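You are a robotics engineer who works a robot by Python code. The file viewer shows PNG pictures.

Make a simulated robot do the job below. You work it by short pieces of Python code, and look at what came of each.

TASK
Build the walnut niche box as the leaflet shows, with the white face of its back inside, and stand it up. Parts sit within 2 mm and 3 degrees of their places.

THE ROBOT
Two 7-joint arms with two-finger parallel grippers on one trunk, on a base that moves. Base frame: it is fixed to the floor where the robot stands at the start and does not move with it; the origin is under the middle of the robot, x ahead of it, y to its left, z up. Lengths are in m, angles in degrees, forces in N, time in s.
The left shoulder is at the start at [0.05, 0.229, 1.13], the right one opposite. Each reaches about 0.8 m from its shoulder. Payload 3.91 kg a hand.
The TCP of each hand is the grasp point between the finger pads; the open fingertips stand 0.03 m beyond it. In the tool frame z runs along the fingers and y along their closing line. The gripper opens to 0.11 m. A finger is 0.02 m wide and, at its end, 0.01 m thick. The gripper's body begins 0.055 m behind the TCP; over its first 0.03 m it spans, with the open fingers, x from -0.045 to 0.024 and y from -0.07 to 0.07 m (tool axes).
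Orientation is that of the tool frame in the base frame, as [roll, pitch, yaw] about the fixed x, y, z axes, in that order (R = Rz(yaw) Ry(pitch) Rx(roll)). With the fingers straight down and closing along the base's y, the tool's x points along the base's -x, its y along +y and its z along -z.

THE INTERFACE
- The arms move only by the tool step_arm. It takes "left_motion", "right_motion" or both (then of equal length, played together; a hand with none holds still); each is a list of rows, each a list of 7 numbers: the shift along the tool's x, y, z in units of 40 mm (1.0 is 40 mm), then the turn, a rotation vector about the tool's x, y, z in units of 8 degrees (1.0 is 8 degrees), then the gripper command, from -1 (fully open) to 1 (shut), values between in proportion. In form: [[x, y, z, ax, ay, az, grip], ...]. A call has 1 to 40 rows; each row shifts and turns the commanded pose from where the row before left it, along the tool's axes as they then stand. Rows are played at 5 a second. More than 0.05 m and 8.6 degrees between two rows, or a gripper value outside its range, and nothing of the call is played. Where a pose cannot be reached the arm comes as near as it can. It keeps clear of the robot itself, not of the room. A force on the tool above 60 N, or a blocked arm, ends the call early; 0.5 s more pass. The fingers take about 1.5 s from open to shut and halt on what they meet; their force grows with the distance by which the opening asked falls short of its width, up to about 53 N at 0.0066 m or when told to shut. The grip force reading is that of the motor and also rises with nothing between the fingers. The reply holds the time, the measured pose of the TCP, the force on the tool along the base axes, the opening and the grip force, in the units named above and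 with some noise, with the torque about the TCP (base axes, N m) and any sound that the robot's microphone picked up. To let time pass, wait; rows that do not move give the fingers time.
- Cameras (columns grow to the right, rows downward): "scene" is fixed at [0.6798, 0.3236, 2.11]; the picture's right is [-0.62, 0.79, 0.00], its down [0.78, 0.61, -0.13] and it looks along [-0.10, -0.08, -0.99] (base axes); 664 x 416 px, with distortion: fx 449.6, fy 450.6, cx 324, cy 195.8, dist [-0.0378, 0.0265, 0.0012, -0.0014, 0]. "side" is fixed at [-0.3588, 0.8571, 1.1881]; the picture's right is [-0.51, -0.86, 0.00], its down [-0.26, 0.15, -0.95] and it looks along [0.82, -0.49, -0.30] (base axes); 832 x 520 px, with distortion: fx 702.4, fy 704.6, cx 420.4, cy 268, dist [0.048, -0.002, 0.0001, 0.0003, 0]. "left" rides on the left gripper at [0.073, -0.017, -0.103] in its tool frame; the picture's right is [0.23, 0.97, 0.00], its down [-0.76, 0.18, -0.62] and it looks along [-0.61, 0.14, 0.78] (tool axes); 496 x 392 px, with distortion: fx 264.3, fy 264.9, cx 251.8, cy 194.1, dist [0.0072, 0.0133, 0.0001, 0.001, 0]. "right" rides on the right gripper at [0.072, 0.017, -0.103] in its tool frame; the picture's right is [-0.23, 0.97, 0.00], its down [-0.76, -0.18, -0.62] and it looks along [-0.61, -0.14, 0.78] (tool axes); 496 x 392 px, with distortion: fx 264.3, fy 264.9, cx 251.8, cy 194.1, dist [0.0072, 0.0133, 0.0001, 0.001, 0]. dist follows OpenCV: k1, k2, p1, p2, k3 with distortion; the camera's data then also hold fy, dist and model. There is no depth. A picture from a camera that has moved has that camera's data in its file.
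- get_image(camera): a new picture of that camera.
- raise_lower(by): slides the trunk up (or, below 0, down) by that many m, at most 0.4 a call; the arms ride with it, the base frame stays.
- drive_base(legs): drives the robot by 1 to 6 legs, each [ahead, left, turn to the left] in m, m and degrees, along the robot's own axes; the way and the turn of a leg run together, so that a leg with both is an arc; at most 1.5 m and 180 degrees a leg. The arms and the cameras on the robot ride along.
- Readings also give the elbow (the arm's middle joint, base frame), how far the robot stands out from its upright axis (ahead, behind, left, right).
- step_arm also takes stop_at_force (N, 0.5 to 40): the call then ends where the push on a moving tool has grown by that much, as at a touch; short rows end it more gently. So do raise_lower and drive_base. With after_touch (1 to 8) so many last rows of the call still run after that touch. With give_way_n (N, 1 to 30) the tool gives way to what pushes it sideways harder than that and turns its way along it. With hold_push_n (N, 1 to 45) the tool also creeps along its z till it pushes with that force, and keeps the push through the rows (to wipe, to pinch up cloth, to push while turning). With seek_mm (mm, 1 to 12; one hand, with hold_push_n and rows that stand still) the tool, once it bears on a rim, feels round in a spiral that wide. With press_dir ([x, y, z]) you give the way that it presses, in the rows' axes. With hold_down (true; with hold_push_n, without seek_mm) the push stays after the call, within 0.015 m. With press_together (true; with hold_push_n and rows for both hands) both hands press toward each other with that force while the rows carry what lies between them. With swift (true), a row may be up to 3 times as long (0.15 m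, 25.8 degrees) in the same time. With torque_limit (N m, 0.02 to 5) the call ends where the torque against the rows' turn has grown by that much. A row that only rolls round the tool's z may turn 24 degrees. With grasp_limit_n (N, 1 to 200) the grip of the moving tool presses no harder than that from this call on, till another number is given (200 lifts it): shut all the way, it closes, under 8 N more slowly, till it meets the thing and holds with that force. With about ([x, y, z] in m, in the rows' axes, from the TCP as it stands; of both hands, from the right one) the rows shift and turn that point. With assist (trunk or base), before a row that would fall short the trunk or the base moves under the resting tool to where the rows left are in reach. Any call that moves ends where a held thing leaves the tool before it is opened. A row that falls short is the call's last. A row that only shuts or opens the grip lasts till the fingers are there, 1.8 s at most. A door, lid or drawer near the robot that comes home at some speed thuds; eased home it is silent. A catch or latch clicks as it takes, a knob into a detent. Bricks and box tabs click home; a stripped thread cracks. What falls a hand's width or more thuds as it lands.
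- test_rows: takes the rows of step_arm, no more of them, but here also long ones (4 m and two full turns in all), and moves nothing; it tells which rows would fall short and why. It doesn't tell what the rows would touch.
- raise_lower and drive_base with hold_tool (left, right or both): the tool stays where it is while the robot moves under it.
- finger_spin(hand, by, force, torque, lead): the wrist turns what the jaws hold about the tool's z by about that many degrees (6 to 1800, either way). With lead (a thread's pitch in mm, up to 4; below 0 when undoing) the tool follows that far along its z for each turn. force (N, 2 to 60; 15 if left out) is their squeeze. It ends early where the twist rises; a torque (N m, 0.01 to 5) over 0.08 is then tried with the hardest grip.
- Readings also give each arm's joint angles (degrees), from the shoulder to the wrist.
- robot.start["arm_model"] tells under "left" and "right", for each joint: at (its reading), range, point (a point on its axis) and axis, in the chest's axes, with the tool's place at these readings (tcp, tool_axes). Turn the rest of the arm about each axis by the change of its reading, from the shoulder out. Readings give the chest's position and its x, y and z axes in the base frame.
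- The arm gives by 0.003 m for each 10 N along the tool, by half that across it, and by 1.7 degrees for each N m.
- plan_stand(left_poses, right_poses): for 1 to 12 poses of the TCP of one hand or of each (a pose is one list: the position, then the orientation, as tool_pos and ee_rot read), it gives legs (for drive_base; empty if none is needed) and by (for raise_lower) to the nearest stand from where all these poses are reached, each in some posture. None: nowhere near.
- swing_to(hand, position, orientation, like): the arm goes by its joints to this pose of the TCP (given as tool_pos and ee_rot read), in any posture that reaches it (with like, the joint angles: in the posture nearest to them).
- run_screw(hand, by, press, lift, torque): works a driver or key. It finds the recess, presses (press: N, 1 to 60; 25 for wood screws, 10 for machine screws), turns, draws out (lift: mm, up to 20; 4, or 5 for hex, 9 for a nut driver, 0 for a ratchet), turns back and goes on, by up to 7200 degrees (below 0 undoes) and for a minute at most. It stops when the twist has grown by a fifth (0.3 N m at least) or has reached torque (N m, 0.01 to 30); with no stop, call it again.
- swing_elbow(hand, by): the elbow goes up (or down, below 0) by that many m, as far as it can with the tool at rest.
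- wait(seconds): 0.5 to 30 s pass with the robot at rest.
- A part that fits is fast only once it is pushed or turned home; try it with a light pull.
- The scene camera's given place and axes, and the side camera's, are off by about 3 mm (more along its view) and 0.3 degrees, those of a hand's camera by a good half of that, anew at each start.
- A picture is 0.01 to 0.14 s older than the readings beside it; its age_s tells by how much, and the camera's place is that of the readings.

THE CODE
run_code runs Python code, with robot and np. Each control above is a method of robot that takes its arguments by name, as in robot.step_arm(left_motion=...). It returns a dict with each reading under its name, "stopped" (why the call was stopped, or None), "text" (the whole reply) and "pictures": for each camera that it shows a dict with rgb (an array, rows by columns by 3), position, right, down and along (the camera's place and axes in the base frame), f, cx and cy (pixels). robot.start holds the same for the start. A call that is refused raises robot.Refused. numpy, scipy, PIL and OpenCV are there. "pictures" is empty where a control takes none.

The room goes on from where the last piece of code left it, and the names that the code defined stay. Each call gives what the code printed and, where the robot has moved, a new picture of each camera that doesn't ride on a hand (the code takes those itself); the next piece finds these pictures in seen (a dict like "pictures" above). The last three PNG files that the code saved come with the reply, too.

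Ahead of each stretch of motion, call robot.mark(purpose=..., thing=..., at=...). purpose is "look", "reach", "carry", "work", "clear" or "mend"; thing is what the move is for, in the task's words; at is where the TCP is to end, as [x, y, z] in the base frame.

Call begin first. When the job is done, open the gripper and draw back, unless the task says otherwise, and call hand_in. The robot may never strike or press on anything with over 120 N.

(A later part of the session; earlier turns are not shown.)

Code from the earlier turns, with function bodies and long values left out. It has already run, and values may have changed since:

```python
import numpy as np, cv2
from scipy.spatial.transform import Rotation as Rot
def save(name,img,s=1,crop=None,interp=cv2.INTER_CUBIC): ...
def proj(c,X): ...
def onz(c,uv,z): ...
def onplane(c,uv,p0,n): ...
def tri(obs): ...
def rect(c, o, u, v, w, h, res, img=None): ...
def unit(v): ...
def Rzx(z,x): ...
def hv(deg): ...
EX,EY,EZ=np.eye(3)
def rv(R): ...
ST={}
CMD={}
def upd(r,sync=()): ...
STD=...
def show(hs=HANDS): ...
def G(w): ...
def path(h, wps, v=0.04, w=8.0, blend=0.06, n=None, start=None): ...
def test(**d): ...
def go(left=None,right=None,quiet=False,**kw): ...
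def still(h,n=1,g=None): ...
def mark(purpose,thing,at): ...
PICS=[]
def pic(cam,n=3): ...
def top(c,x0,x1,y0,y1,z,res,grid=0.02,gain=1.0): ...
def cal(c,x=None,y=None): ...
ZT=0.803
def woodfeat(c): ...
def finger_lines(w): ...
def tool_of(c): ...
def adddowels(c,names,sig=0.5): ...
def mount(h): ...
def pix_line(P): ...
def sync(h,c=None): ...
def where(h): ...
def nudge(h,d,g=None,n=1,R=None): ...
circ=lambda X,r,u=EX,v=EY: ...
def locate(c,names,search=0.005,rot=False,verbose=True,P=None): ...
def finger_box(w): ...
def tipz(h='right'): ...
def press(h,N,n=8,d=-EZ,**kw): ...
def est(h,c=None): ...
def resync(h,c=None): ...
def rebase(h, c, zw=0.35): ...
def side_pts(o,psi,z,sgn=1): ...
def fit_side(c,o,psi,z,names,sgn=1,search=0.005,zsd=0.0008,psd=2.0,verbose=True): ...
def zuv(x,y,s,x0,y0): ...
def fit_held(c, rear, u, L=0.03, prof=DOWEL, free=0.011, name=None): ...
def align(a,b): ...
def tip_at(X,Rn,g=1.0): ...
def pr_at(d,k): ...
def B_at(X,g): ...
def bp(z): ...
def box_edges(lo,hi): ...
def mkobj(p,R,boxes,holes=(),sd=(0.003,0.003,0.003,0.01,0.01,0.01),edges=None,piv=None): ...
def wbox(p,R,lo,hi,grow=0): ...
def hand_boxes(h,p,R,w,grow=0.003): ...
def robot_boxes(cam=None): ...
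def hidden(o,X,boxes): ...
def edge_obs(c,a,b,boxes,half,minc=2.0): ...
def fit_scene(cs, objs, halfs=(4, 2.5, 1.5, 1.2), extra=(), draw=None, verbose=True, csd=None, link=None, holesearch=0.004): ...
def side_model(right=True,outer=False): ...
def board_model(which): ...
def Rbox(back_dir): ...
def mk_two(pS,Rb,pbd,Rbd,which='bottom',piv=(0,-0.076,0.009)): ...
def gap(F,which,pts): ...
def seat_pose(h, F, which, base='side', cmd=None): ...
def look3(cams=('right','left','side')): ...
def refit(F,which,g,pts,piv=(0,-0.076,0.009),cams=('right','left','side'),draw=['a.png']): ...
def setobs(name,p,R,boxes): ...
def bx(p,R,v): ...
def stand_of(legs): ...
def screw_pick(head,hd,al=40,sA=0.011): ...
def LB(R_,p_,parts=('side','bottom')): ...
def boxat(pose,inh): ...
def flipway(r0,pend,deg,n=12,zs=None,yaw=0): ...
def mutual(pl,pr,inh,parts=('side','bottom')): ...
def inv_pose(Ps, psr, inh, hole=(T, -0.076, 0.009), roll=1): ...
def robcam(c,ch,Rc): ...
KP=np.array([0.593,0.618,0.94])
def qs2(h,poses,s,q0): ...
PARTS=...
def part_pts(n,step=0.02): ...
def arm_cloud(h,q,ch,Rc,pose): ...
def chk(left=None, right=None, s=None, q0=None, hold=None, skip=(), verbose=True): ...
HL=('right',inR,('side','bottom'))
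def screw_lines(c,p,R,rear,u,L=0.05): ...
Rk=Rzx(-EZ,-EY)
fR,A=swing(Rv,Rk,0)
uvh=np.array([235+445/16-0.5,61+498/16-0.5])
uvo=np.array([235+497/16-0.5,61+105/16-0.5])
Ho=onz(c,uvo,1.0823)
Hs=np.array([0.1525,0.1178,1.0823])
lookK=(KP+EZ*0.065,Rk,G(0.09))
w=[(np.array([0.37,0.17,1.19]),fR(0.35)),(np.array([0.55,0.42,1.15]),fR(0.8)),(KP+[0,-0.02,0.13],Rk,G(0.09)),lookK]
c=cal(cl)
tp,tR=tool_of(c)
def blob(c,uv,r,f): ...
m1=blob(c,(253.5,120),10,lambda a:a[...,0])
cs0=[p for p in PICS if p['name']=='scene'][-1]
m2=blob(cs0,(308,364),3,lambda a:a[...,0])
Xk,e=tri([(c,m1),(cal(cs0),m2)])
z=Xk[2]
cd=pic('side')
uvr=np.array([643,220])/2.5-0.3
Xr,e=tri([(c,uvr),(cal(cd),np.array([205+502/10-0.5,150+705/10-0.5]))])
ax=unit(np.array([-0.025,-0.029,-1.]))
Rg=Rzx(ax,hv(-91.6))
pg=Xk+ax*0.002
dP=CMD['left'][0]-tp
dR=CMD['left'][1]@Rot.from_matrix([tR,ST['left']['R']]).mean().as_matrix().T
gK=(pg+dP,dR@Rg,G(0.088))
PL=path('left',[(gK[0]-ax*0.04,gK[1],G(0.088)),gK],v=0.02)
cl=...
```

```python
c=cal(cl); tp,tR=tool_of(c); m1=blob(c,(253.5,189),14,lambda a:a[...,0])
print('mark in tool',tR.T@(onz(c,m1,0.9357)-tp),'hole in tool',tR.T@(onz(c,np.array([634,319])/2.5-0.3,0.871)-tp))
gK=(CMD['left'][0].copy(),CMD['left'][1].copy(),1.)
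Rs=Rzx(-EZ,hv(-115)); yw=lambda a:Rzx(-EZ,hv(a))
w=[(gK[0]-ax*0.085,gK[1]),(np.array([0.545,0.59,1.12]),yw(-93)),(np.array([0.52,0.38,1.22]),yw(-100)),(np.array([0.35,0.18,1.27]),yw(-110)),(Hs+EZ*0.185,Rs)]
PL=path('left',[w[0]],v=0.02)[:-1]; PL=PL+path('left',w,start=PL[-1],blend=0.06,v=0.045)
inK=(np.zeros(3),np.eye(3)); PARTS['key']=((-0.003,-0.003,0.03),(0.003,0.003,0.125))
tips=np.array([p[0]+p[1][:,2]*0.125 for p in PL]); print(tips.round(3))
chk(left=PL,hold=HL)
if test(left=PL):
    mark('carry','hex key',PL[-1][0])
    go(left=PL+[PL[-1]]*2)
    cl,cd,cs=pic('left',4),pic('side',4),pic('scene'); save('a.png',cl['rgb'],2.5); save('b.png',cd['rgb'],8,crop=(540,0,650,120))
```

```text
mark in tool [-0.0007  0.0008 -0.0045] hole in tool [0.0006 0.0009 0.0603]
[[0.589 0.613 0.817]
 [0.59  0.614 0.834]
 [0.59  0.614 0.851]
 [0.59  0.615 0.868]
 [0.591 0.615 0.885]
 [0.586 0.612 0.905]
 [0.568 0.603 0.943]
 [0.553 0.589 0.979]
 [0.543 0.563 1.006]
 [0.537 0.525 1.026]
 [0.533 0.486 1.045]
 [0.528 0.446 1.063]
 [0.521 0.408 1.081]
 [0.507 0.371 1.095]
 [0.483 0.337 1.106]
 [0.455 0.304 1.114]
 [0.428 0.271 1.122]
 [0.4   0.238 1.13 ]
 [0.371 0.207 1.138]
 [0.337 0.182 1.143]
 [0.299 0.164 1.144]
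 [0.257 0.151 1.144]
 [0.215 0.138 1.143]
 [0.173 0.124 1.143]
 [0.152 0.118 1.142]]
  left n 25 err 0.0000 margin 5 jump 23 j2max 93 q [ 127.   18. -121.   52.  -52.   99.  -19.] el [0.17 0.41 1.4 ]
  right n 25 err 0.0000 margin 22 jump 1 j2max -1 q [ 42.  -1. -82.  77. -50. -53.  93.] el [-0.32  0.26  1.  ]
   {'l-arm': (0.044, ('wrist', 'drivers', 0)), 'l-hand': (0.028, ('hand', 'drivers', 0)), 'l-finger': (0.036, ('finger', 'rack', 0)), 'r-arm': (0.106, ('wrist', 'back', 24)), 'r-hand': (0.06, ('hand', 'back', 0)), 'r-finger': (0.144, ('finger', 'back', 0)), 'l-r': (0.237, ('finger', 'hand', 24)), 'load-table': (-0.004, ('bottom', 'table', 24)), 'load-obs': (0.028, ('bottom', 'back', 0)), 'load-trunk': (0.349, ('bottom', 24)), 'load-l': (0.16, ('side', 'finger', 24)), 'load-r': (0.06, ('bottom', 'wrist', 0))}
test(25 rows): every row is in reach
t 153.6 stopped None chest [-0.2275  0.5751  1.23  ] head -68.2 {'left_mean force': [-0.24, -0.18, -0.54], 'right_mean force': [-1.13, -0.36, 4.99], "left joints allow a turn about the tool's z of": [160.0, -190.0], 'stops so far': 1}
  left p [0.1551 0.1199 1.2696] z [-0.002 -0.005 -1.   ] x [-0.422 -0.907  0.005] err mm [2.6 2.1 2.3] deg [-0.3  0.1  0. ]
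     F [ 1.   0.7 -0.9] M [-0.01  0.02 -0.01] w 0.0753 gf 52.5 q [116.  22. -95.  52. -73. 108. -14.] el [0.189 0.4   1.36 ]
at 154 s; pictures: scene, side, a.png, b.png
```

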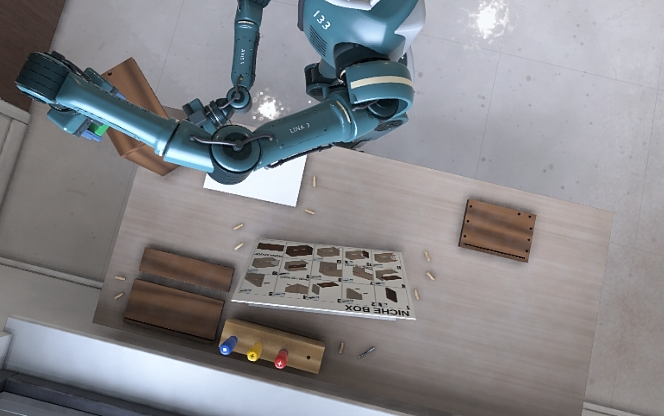

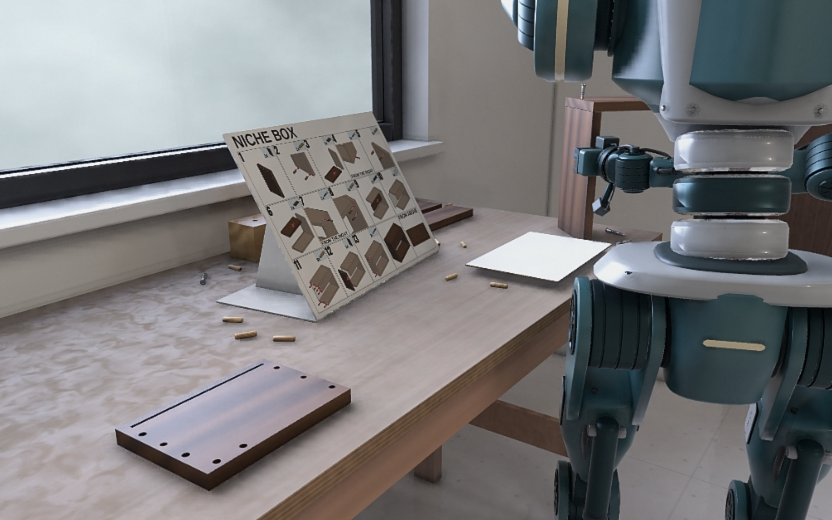

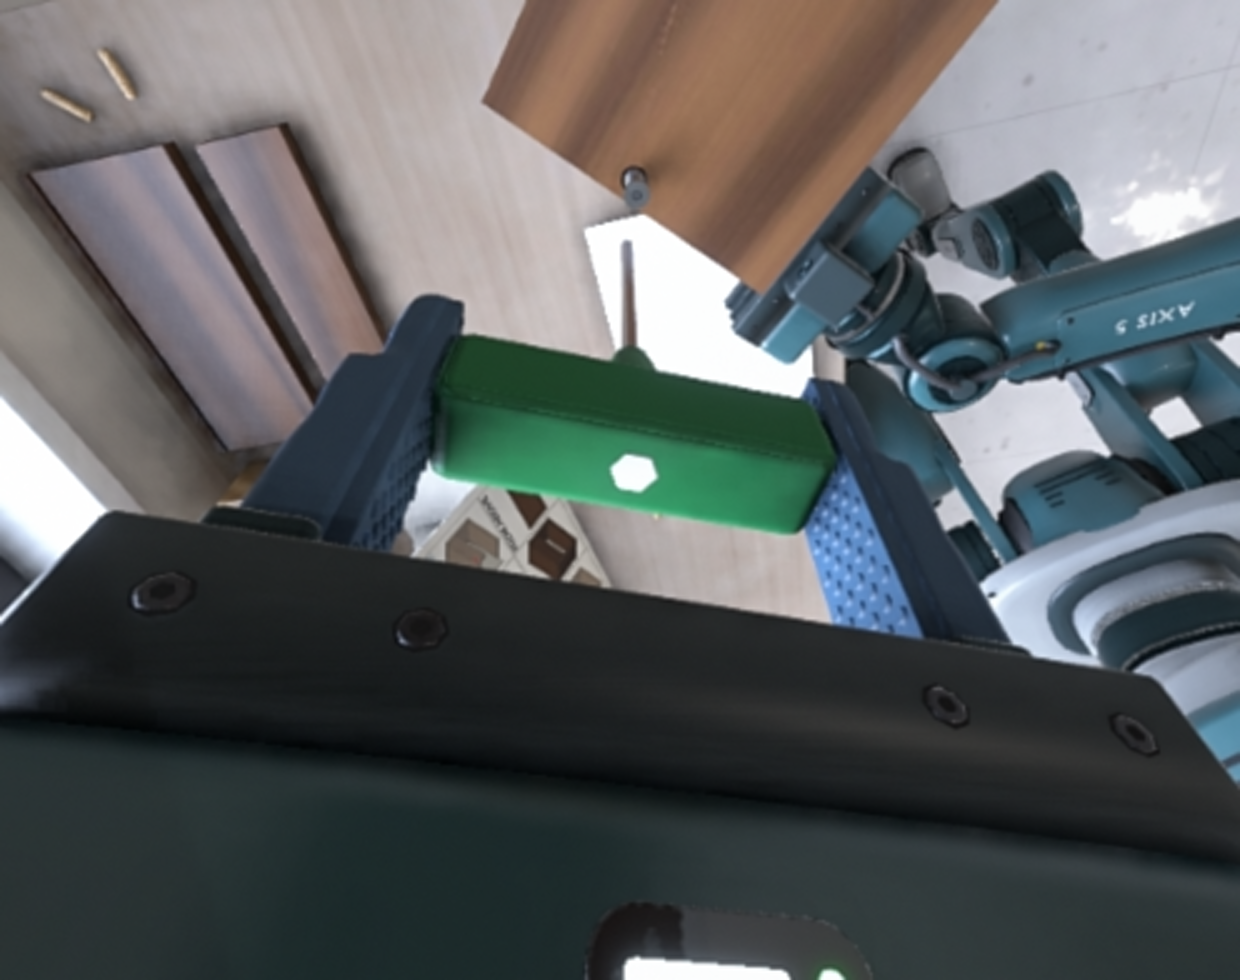

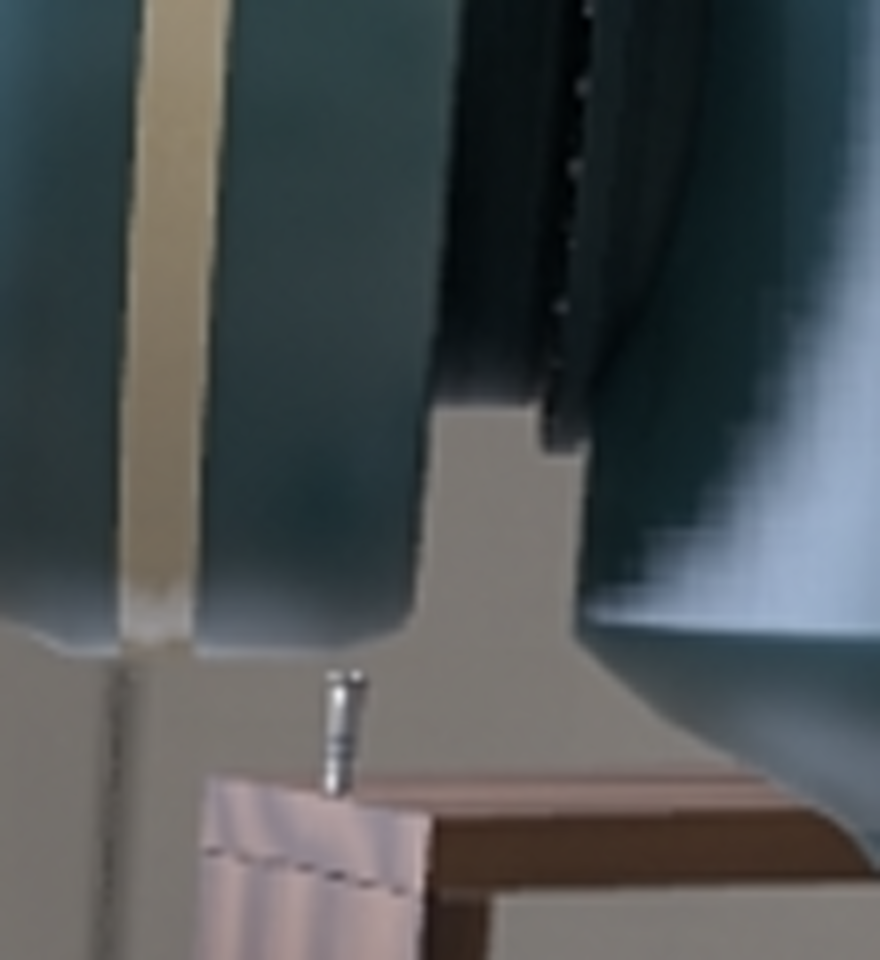

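```python
c=cal(cl); tp,tR=tool_of(c); print('tool',tp,ST['left']['p'],CMD['left'][0], rv(tR@Rs.T))
save('a.png',cl['rgb'],16,crop=(230,58,280,120))
axis=proj(c,np.array([tp+tR@[0,0,z] for z in np.arange(0.05,0.135,0.005)]))
print(axis.round(1))
for v in (100,105,110,120,130,136):
    row=cl['rgb'][v,240:262].mean(1); w=np.clip(row.max()-row,0,None); w=np.where(w>0.3*w.max(),w,0); uc=240+(w*np.arange(22)).sum()/w.sum()
    X=onplane(c,[uc,v],tp,tR[:,0]); print(v,round(uc,2),tR.T@(X-tp))
col=cl['rgb'][90:104,250:252].mean((1,2)); print(col.round(0))
cdd=cal(cd); hd=np.array([540+347/8-0.5,672/8-0.5]); print('head from side',onplane(cdd,hd,Hs,unit((Hs-cdd['position'])*[1,1,0])),'base',onplane(cdd,np.array([540+337/8-0.5,793/8-0.5]),Hs,unit((Hs-cdd['position'])*[1,1,0])))
```

```text
tool [0.1562 0.1197 1.2692] [0.1551 0.1199 1.2696] [0.1525 0.1178 1.2673] [-0.2535  0.4478  0.187 ]
[[251.8 134.8]
 [251.8 131.3]
 [251.8 128. ]
 [251.8 124.8]
 [251.8 121.8]
 [251.8 118.8]
 [251.8 116. ]
 [251.8 113.3]
 [251.8 110.7]
 [251.8 108.2]
 [251.8 105.8]
 [251.8 103.5]
 [251.8 101.3]
 [251.8  99.2]
 [251.8  97.1]
 [251.8  95.1]
 [251.8  93.2]]
100 250.22 [ 0.     -0.0013  0.1122]
105 250.55 [ 0.     -0.001   0.1012]
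110 250.88 [ 0.     -0.0007  0.091 ]
120 250.03 [-0.     -0.0012  0.0723]
130 248.84 [-0.     -0.0019  0.056 ]
136 248.73 [ 0.     -0.0019  0.0475]
[255. 255. 254. 255. 254. 245. 177. 137. 136. 137. 136. 136. 135. 132.]
head from side [0.152  0.1176 1.1125] base [0.1523 0.1177 1.0831]
at 154 s; pictures: a.png
```

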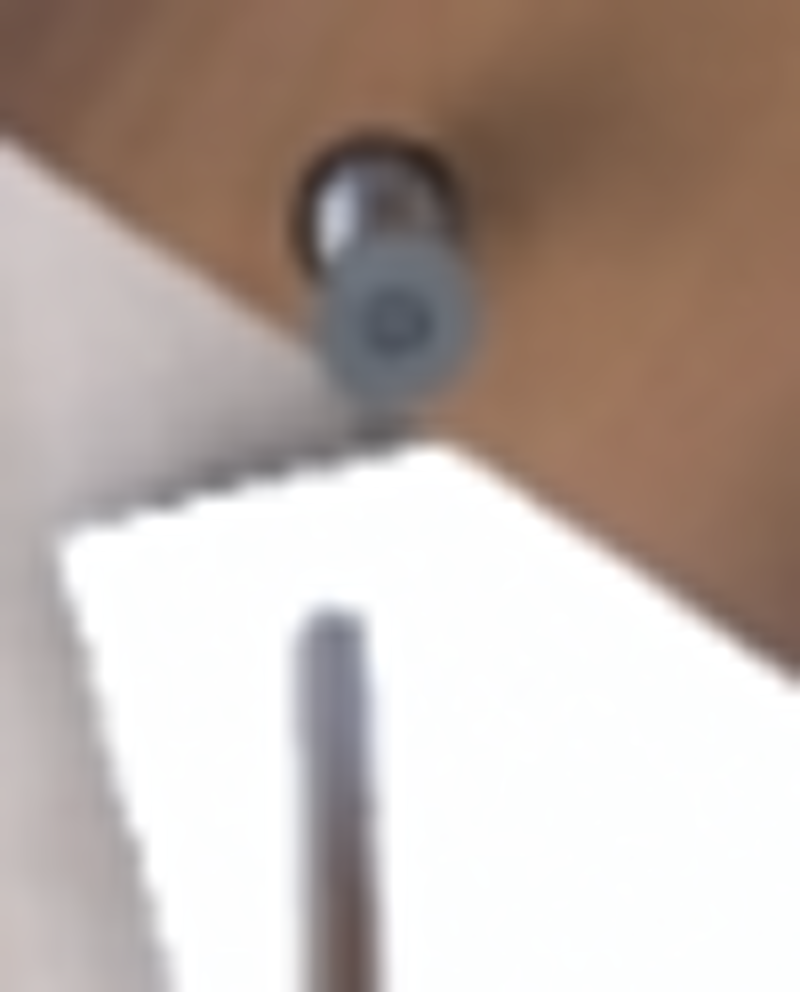

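```python
tipK=np.array([-0.0005,-0.0012,0.1205])
Hh=onz(c,np.array([254.3,77.7]),1.1125); print('head',Hh,'hole',onz(c,np.array([230+378/16-0.5,58+215/16-0.5]),1.0823))
Rm=Rot.from_matrix([tR,ST['left']['R']]).mean().as_matrix(); dR=CMD['left'][1]@Rm.T
d=Hh+EZ*0.006-(tp+tR@tipK); print(d)
Rn=dR@Rs; pn=CMD['left'][0]+d+(Rm@tipK-Rs@tipK)
PL=path('left',[(pn,Rn,1.)],v=0.015)
mark('work','screw',pn)
go(left=PL+[PL[-1]]*2)
cl,cd=pic('left',4),pic('side',4); c=cal(cl); tp,tR=tool_of(c)
print('tip',tp+tR@tipK,'by reading',ST['left']['p']+ST['left']['R']@tipK)
save('a.png',cl['rgb'],16,crop=(230,68,280,120)); save('b.png',cd['rgb'],16,crop=(560,65,610,110))
```

```text
head [0.1516 0.1141 1.1125] hole [0.1526 0.1153 1.0823]
[-0.005  -0.005  -0.0302]
t 154.9 stopped None chest [-0.2275  0.5751  1.23  ] head -68.2 {'left_mean force': [-0.26, -0.01, -0.84], 'right_mean force': [-1.18, -0.55, 5.9], "left joints allow a turn about the tool's z of": [160.0, -190.0], 'stops so far': 1}
  left p [0.1463 0.1131 1.2381] z [ 0.007 -0.001 -1.   ] x [-0.424 -0.906 -0.002] err mm [-0.7  0.9  1. ] deg [-0.3 -0.1  0. ]
     F [0.5 0.6 0.1] M [ 0.01 -0.   -0.01] w 0.0753 gf 53.4 q [113.  22. -96.  57. -74. 105. -11.] el [0.194 0.399 1.347]
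tip [0.15   0.1129 1.1169] by reading [0.1484 0.1129 1.1176]
at 155 s; pictures: scene, side, a.png, b.png
```

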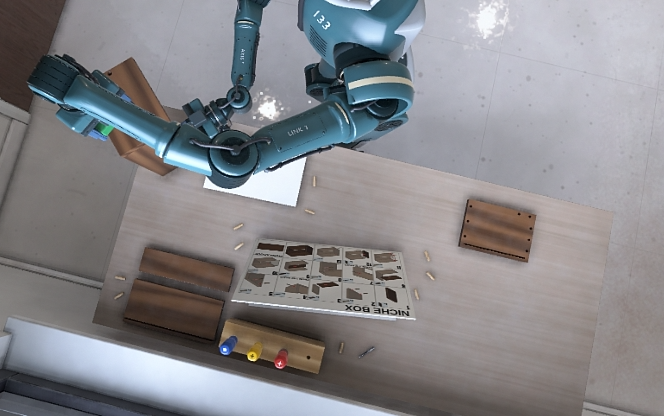

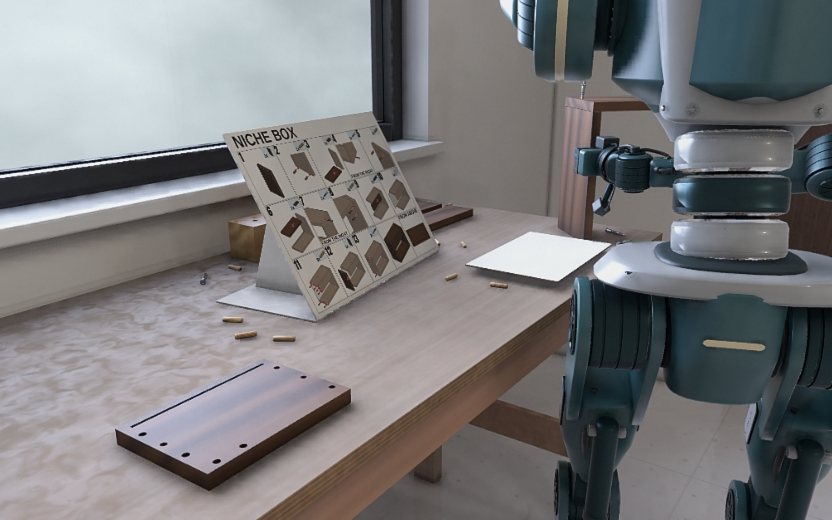

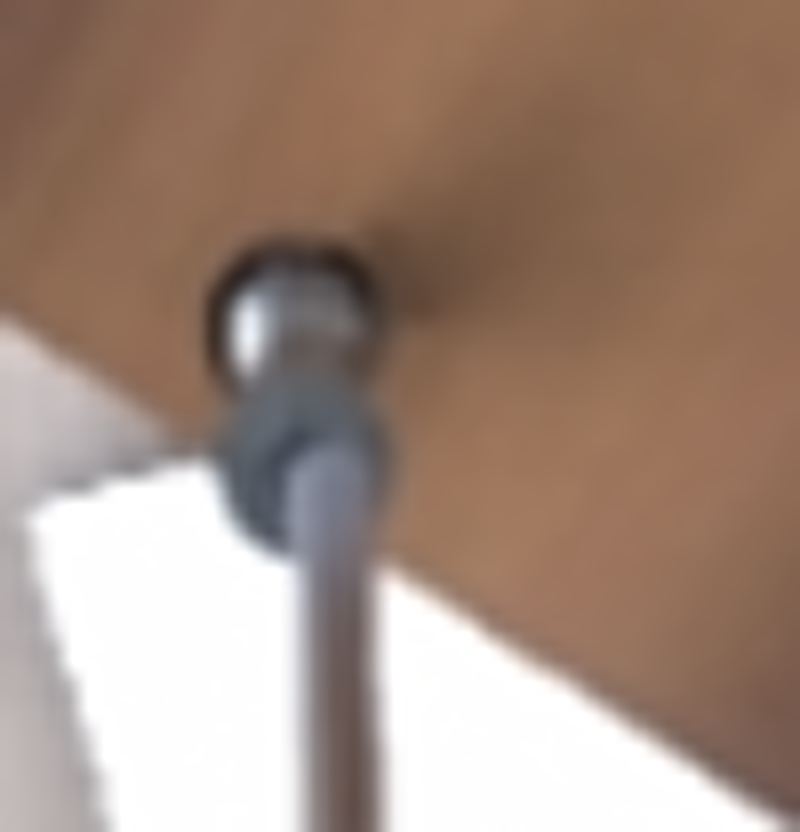

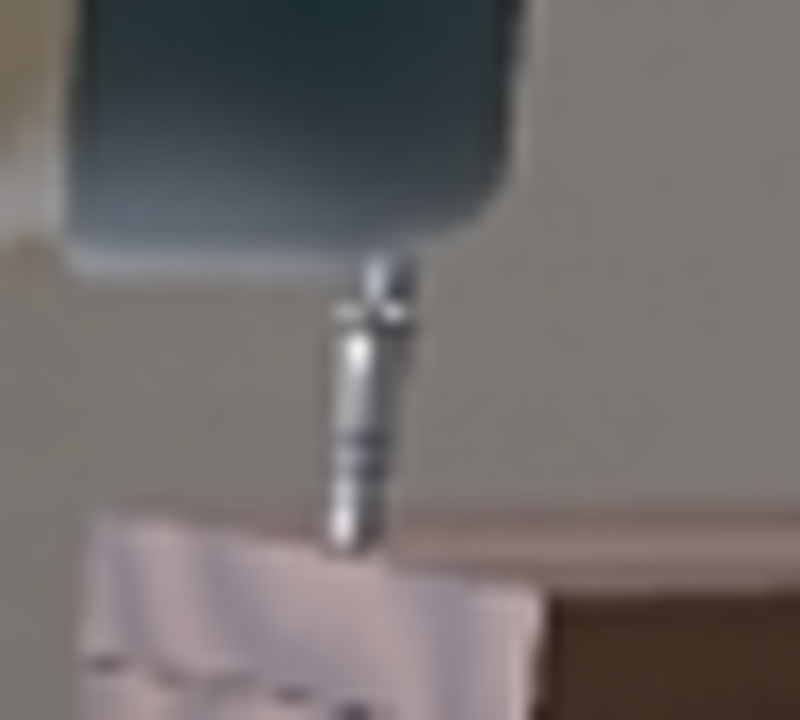

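```python
tipK=np.array([-0.002,-0.0016,0.1248])
c0=CMD['left']; d=c0[1]@(np.array([0.23,0.97,0])*-0.0015)+EZ*0.0035; print(d)
go(left=[(c0[0]+d,c0[1],1.)]*2)
scr0=CMD['left']
r=robot.run_screw(hand='left',by=3200,press=25,lift=5); upd(r,sync=('left',)); print(r['text'][:900]); show()
cl,cd=pic('left',4),pic('side',4)
save('a.png',cl['rgb'],2.5); save('b.png',cd['rgb'],12,crop=(550,60,620,120))
```

```text
[ 0.0015 -0.0003  0.0035]
t 155.5 stopped None chest [-0.2275  0.5752  1.23  ] head -68.2 {"left joints allow a turn about the tool's z of": [160.0, -190.0], 'stops so far': 1}
  left p [0.1478 0.1131 1.2411] z [ 0.007 -0.001 -1.   ] x [-0.424 -0.906 -0.002] err mm [-0.6  1.2  0.5] deg [-0.3 -0.1  0. ]
     F [0.4 0.5 0. ] M [-0.02 -0.01 -0.03] w 0.0753 gf 52.8 q [114.  22. -95.  56. -74. 105. -12.] el [0.193 0.396 1.349]
time_s: 208.9
left_tool_pos: [0.733, -0.1803, 1.234]
left_ee_rot: [179.2, -1.5, 151.6]
left_force: [0.9, -0.4, -0.4]
left_wrist_torque: [-0.01, -0.01, 0.0]
left_grip_width: 0.0753
left_grip_force: 52.9
left_joint angles: [110.6, 22.0, -90.6, 54.6, -77.5, 108.3, -130.6]
left_elbow: [0.6563, 0.0887, 1.3331]
right_tool_pos: [0.6821, -0.1625, 0.9777]
right_ee_rot: [-5.2, 89.1, -25.1]
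right_force: [-0.3, -0.1, 4.2]
right_wrist_torque: [0.17, -0.14, -0.05]
right_grip_width: 0.018
right_grip_force: 52.3
right_joint angles: [42.9, -1.4, -82.2, 77.4, -50.9, -53.6, 94.2]
right_elbow: [0.2471, -0.2494, 1.0061]
trunk travel left (down, up): [-0.449, 0.054]
robot x, y, heading: [0.1947, 0.0785, -43.6]
stands out: [0.622, 0.295, 0.388, 0.295]
chest position: [0.1941, 0.0765, 1.2296]
chest axes: [[0.7277, -0.6859, 0.0002], [0.6859, 0.7277, 0.0002], [-0.0003, 0.0, 1.0]]
stops so far: 1
turned: 602.0
t 208.9 stopped None chest [-0.2274  0.575   1.2296] head -68.2 {'stops so far': 1, 'turned': 602.0}
  left p [0.1535 0.1154 1.234 ] z [-0.004  0.029 -1.   ] x [-0.598  0.801  0.026] err mm [0. 0. 0.] deg [0. 0. 0.]
     F [ 0.6 -0.7 -0.4] M [-0.01 -0.    0.  ] w 0.0753 gf 52.9 q [ 111.   22.  -91.   55.  -78.  108. -131.] el [0.197 0.392 1.333]
  right p [0.1148 0.1529 0.9777] z [ 0.71  -0.704  0.016] x [ 0.01  -0.012 -1.   ] err mm [-0.2  0.5  3.5] deg [-0.7 -0.6 -0. ]
     F [-0.3  0.   4.2] M [ 0.1  -0.2  -0.05] w 0.018 gf 52.3 q [ 43.  -1. -82.  77. -51. -54.  94.] el [-0.316  0.257  1.006]
at 209 s; pictures: scene, side, a.png, b.png
```

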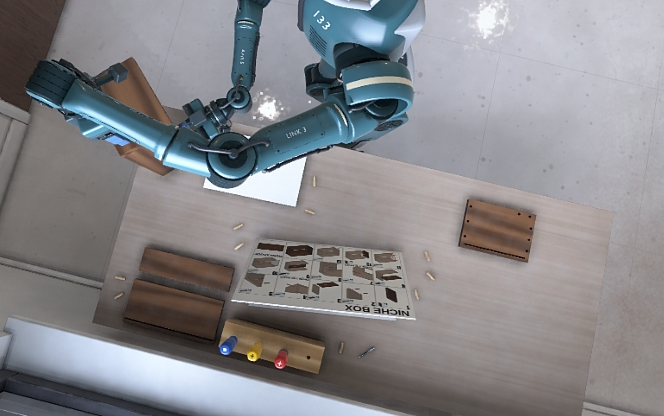

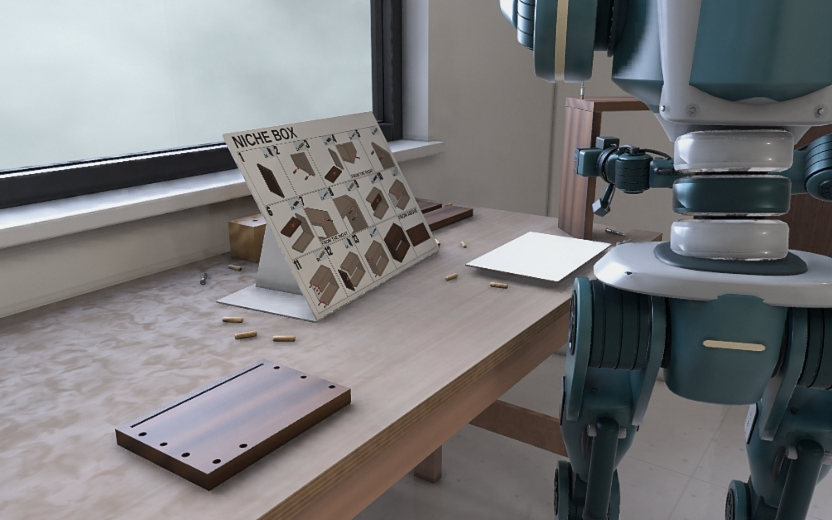

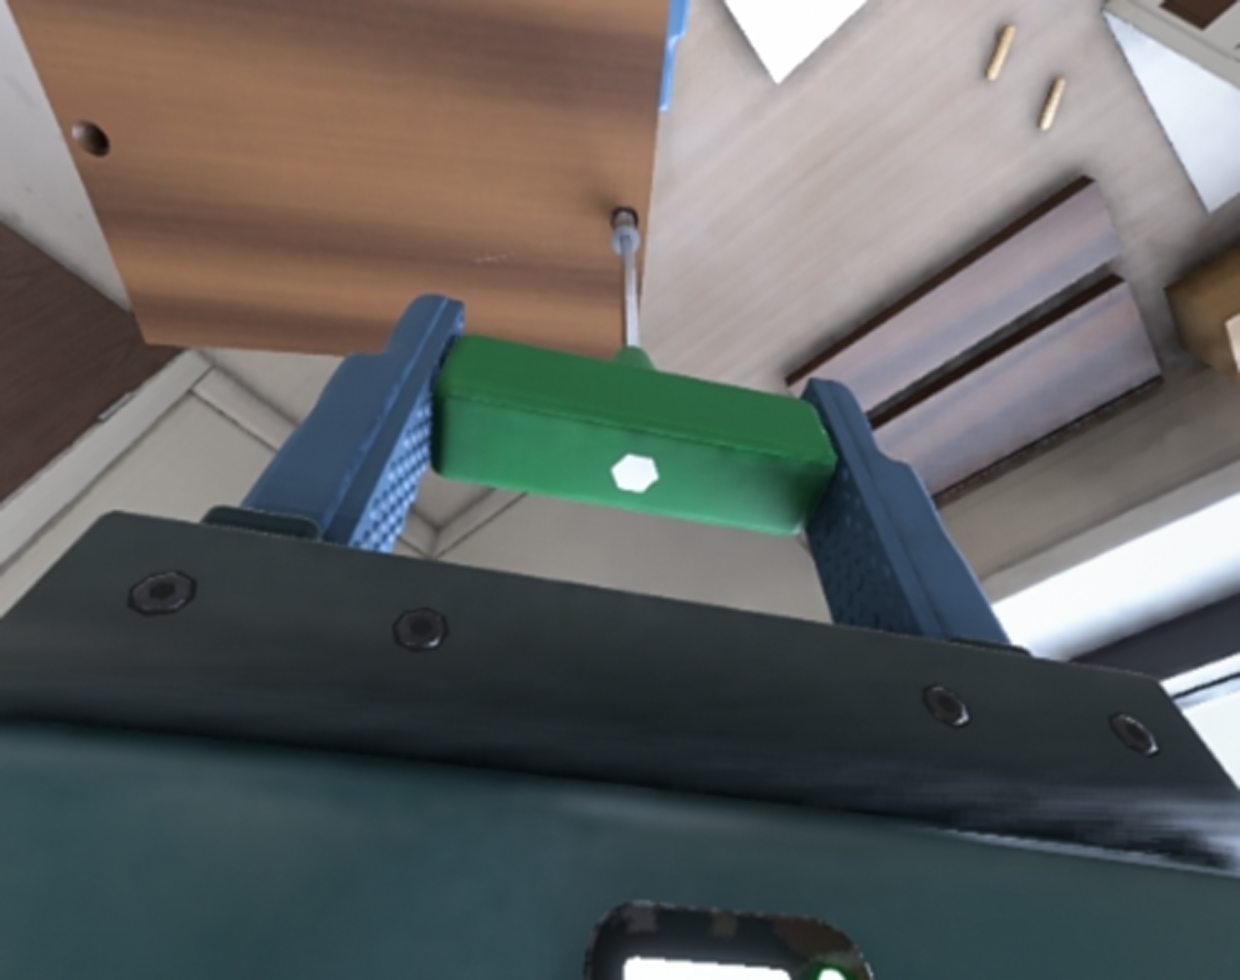

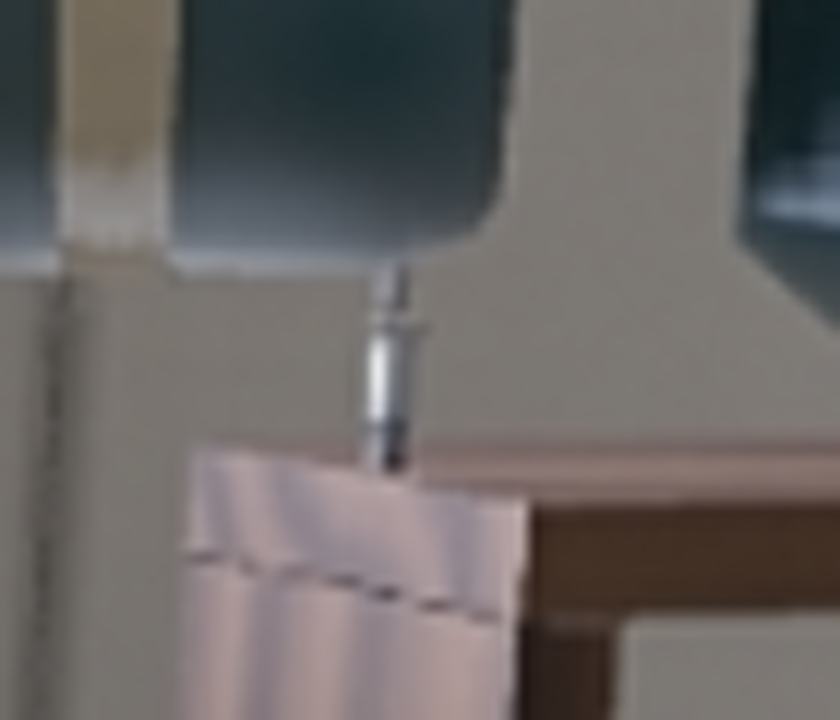

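```python
def keyview(cl,name,zh):
    c=cal(cl); tp,tR=tool_of(c); tip=tp+tR@tipK; uv=proj(c,tip); x0,y0=int(uv[0])-18,int(uv[1])-24; s=22
    im=np.clip(cv2.resize(cl['rgb'][y0:y0+40,x0:x0+36],None,fx=s,fy=s,interpolation=cv2.INTER_CUBIC)*1.2,0,255).astype(np.uint8).copy()
    for Q,col in ((proj(c,circ(tip,0.0022)),(255,0,0)),(proj(c,circ(np.r_[tip[:2],zh],0.005)),(0,255,0))):
        for q in Q: cv2.circle(im,tuple(np.round((q-[x0,y0]+0.5)*s-0.5).astype(int)),2,col,-1)
    save(name,im); return (lambda x,y:np.array([x0+x/s-0.5,y0+y/s-0.5])),c,tip,tR
def headz(cd,H,name='b.png'):
    cdd=cal(cd); n=unit((H-cdd['position'])*[1,1,0]); r_=np.cross(n,EZ)
    im=np.clip(rect(cdd,H-r_*0.02+EZ*0.045,r_,-EZ,0.04,0.055,0.00008)*1.3,0,255).astype(np.uint8).copy()
    for z in range(0,45,5):
        y=int((45-z)/0.08); cv2.line(im,(0,y),(150,y),(255,0,0),1); cv2.putText(im,str(z),(5,y-3),0,0.5,(255,0,0),1)
    cv2.line(im,(250,0),(250,40),(255,0,0),1); save(name,im)
f,c,tip,tR=keyview(cl,'a.png',1.1075); print(tip,ST['left']['p']+ST['left']['R']@tipK); headz(cd,Hs)
```

```text
[0.1515 0.1157 1.1087] [0.1529 0.1165 1.1092]
at 209 s; pictures: a.png, b.png
```

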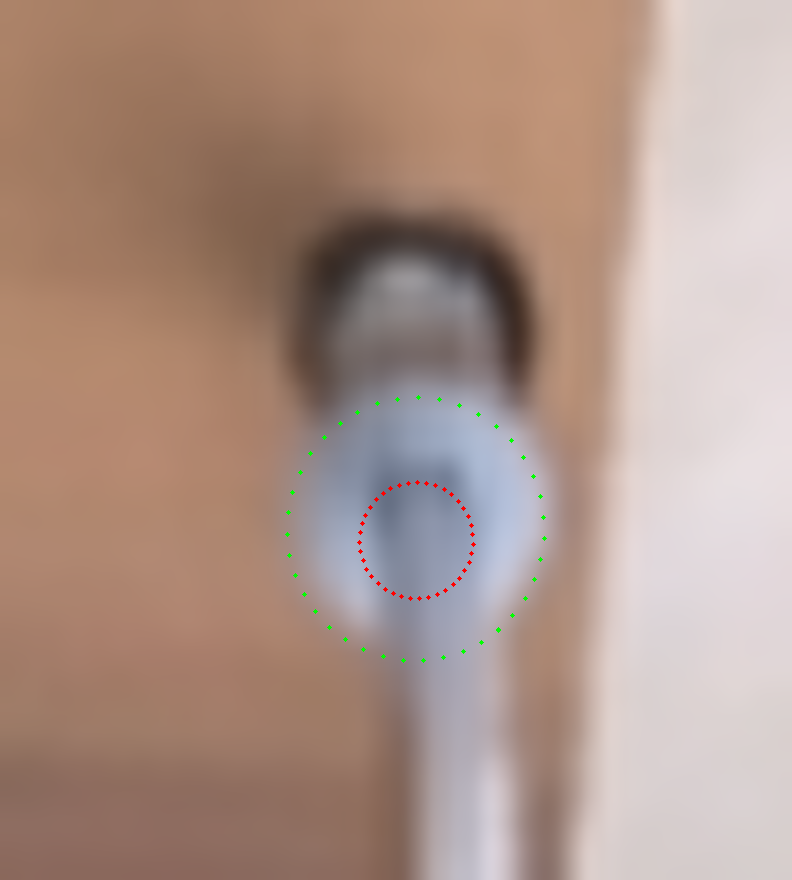

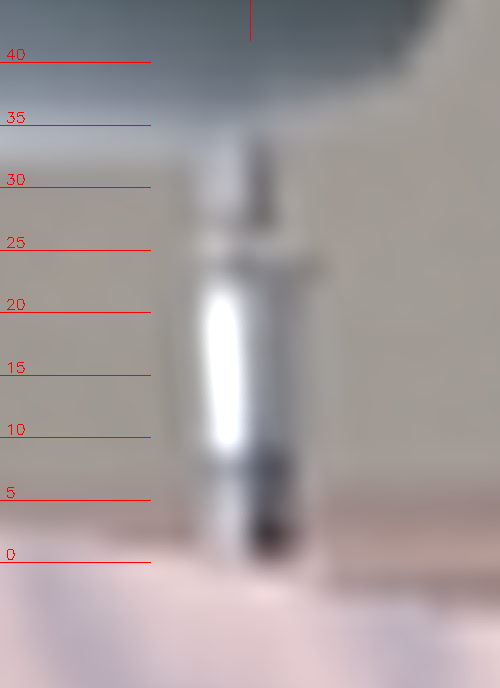

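```python
def again(by,h='left',dz=0.0015,d=(0,0,0),**k):
    p,R,_=CMD[h]; tip=p+R@tipK; Rn=Rzx(-EZ,R[:,0])
    go(**{h:[(tip+EZ*dz+np.array(d)-Rn@tipK,Rn,1.)]*2},quiet=True)
    t0=ST['raw']['time_s']; r=robot.run_screw(hand=h,by=by,press=25,lift=5,**k); upd(r,sync=(h,))
    print({k:v for k,v in r.items() if k not in STD},'stopped',r['stopped'],'dt %.0f'%(r['time_s']-t0),'tip',ST[h]['p']+ST[h]['R']@tipK,'z',ST[h]['R'][:,2].round(3),'q',ST[h]['q'].round(0),'w',ST[h]['w'],'F other',ST['right' if h=='left' else 'left']['F'].round(1))
    return r
mark('work','screw',CMD['left'][0]-EZ*0.02)
r=again(2600)
cl,cd=pic('left',4),pic('side',4); f,c,tip,tR=keyview(cl,'a.png',(ST['left']['p']+ST['left']['R']@tipK)[2]-0.002); headz(cd,Hs)
```

```text
{'stops so far': 1, 'turned': 751.0} stopped None dt 52 tip [0.153  0.1159 1.1038] z [-0.    0.03 -1.  ] q [ 110.   22.  -90.   55.  -78.  108. -138.] w 0.0753 F other [0.5 0.3 3.3]
at 262 s; pictures: scene, side, a.png, b.png
```

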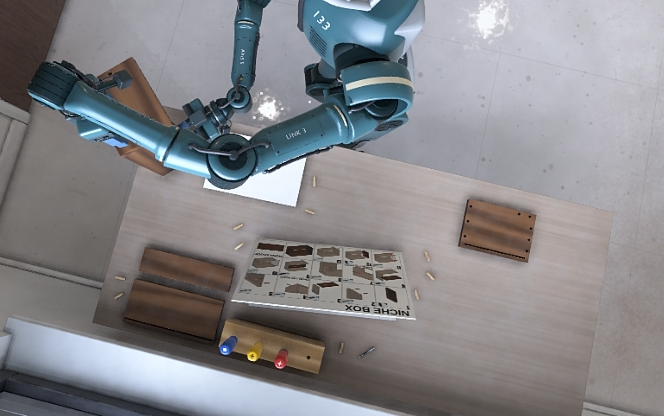

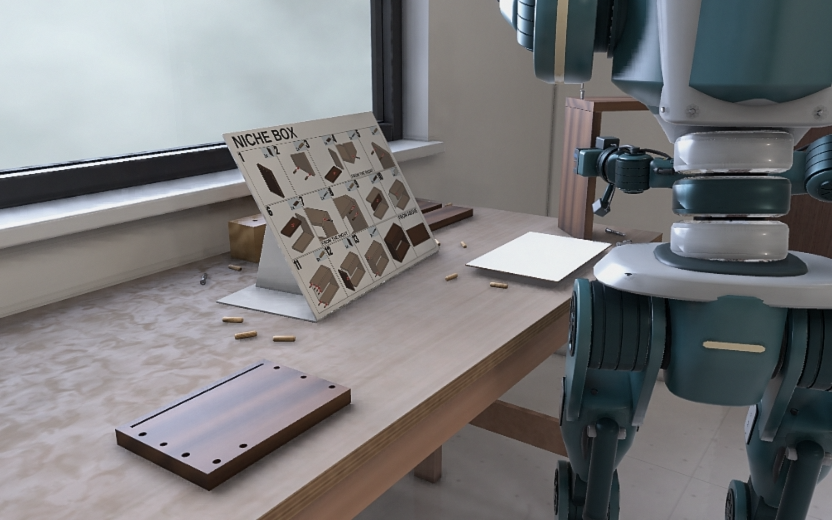

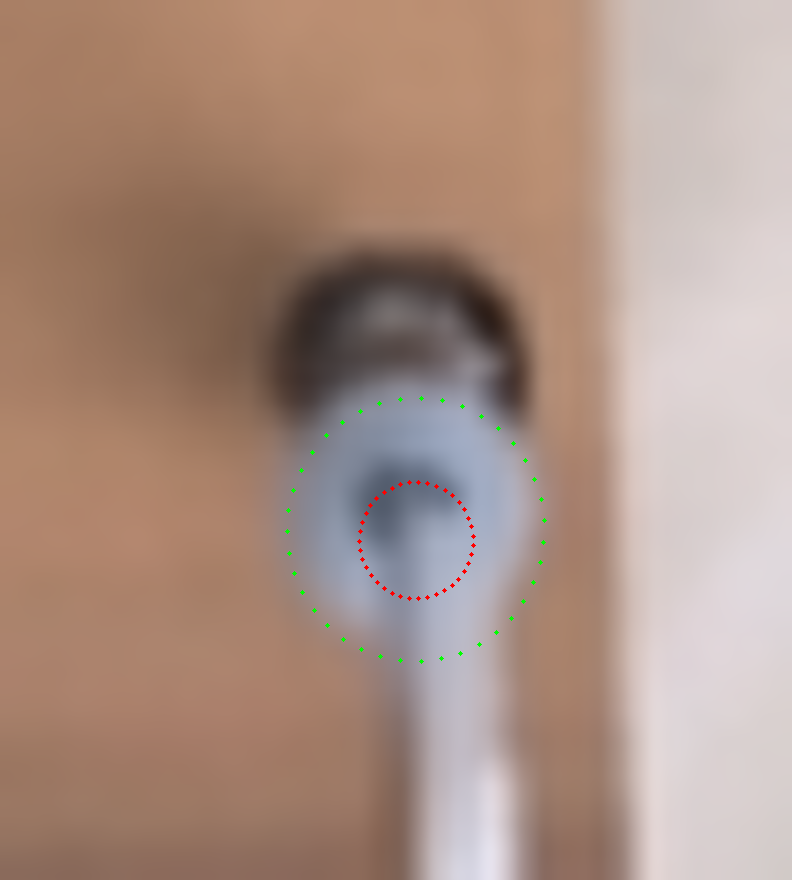

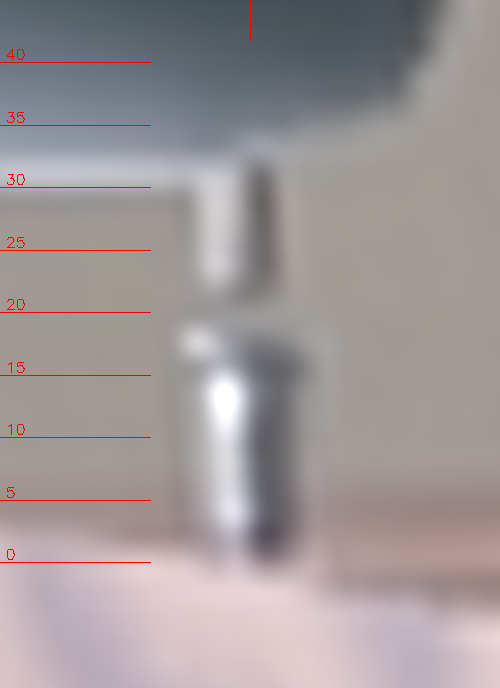

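```python
for i in range(2):
    r=again(900)
    if r['stopped'] or r.get('turned',0)<400: break
cl,cd=pic('left',4),pic('side',4); f,c,tip,tR=keyview(cl,'a.png',(ST['left']['p']+ST['left']['R']@tipK)[2]-0.002); headz(cd,Hs)
```

```text
{'stops so far': 1, 'turned': 740.0} stopped None dt 56 tip [0.1503 0.1173 1.0973] z [ 0.001  0.029 -1.   ] q [ 109.   23.  -90.   57.  -78.  107. -135.] w 0.0753 F other [ 0.4 -0.1  3.2]
{'left_mean force': [0.12, 0.01, 2.97], 'right_mean force': [-0.38, -1.18, 3.37], 'stops so far': 1, 'turned': 505.0} stopped the bit has found no recess dt 62 tip [0.1521 0.1137 1.0904] z [-0.025 -0.004 -1.   ] q [110.  25. -92.  60. -76. 104. -54.] w 0.0753 F other [-2.1  0.7  3.9]
at 382 s; pictures: scene, side, a.png, b.png
```

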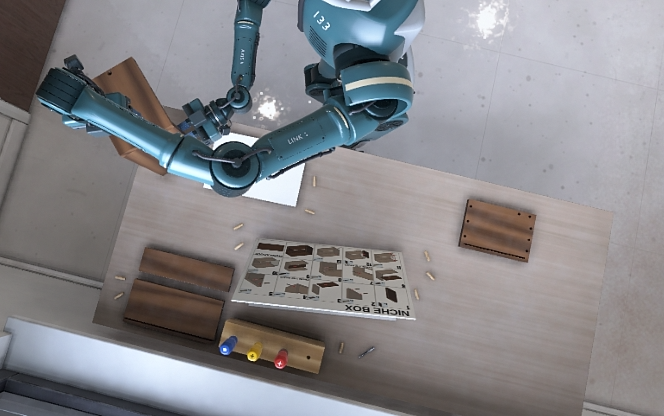

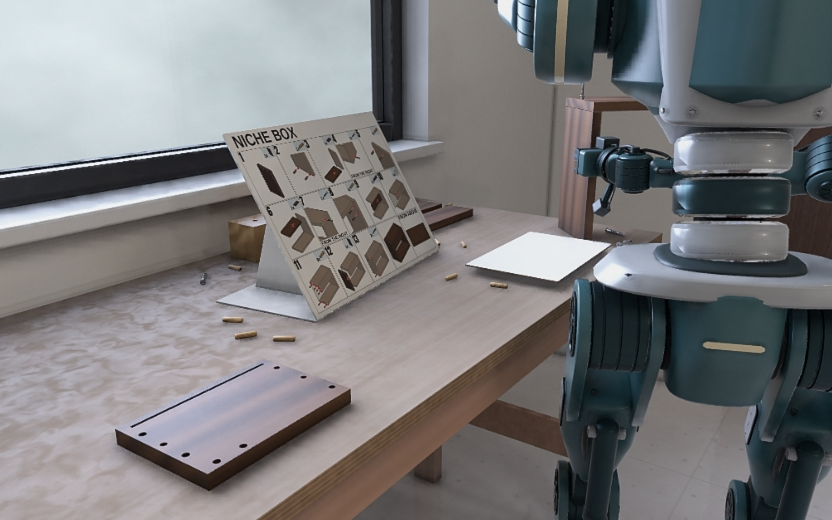

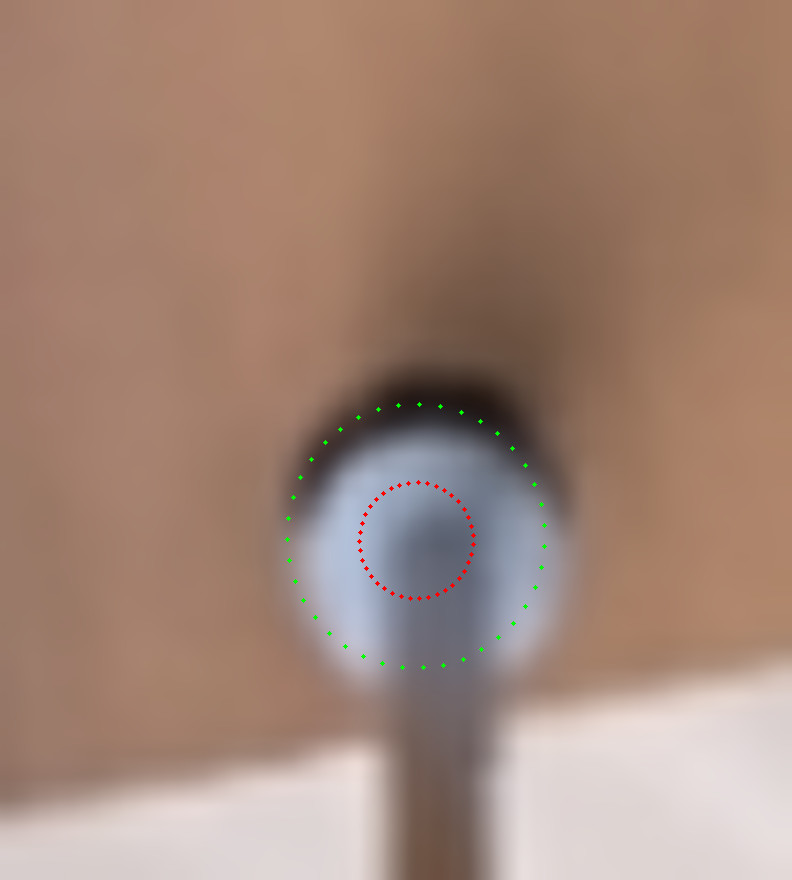

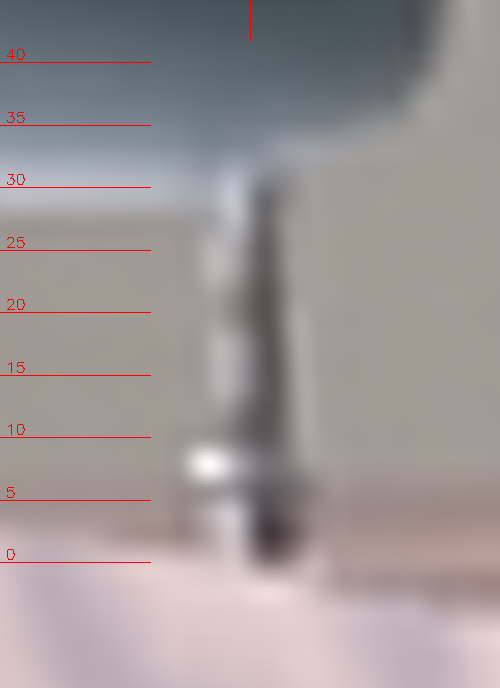

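```python
tipK=np.array([-0.0026,-0.0009,0.1248])
r=again(1200,dz=0.0045)
cl,cd=pic('left',4),pic('side',4); f,c,tip,tR=keyview(cl,'a.png',(ST['left']['p']+ST['left']['R']@tipK)[2]-0.002); headz(cd,Hs)
```

```text
{'left_mean force': [0.33, -0.02, 3.58], 'right_mean force': [0.32, -0.78, 3.53], 'stops so far': 1, 'turned': 495.0} stopped the bit has found no recess dt 63 tip [0.1502 0.1131 1.0855] z [-0.021 -0.012 -1.   ] q [110.  25. -92.  60. -76. 103. -23.] w 0.0753 F other [-0.1 -1.1  4. ]
at 445 s; pictures: scene, side, a.png, b.png
```

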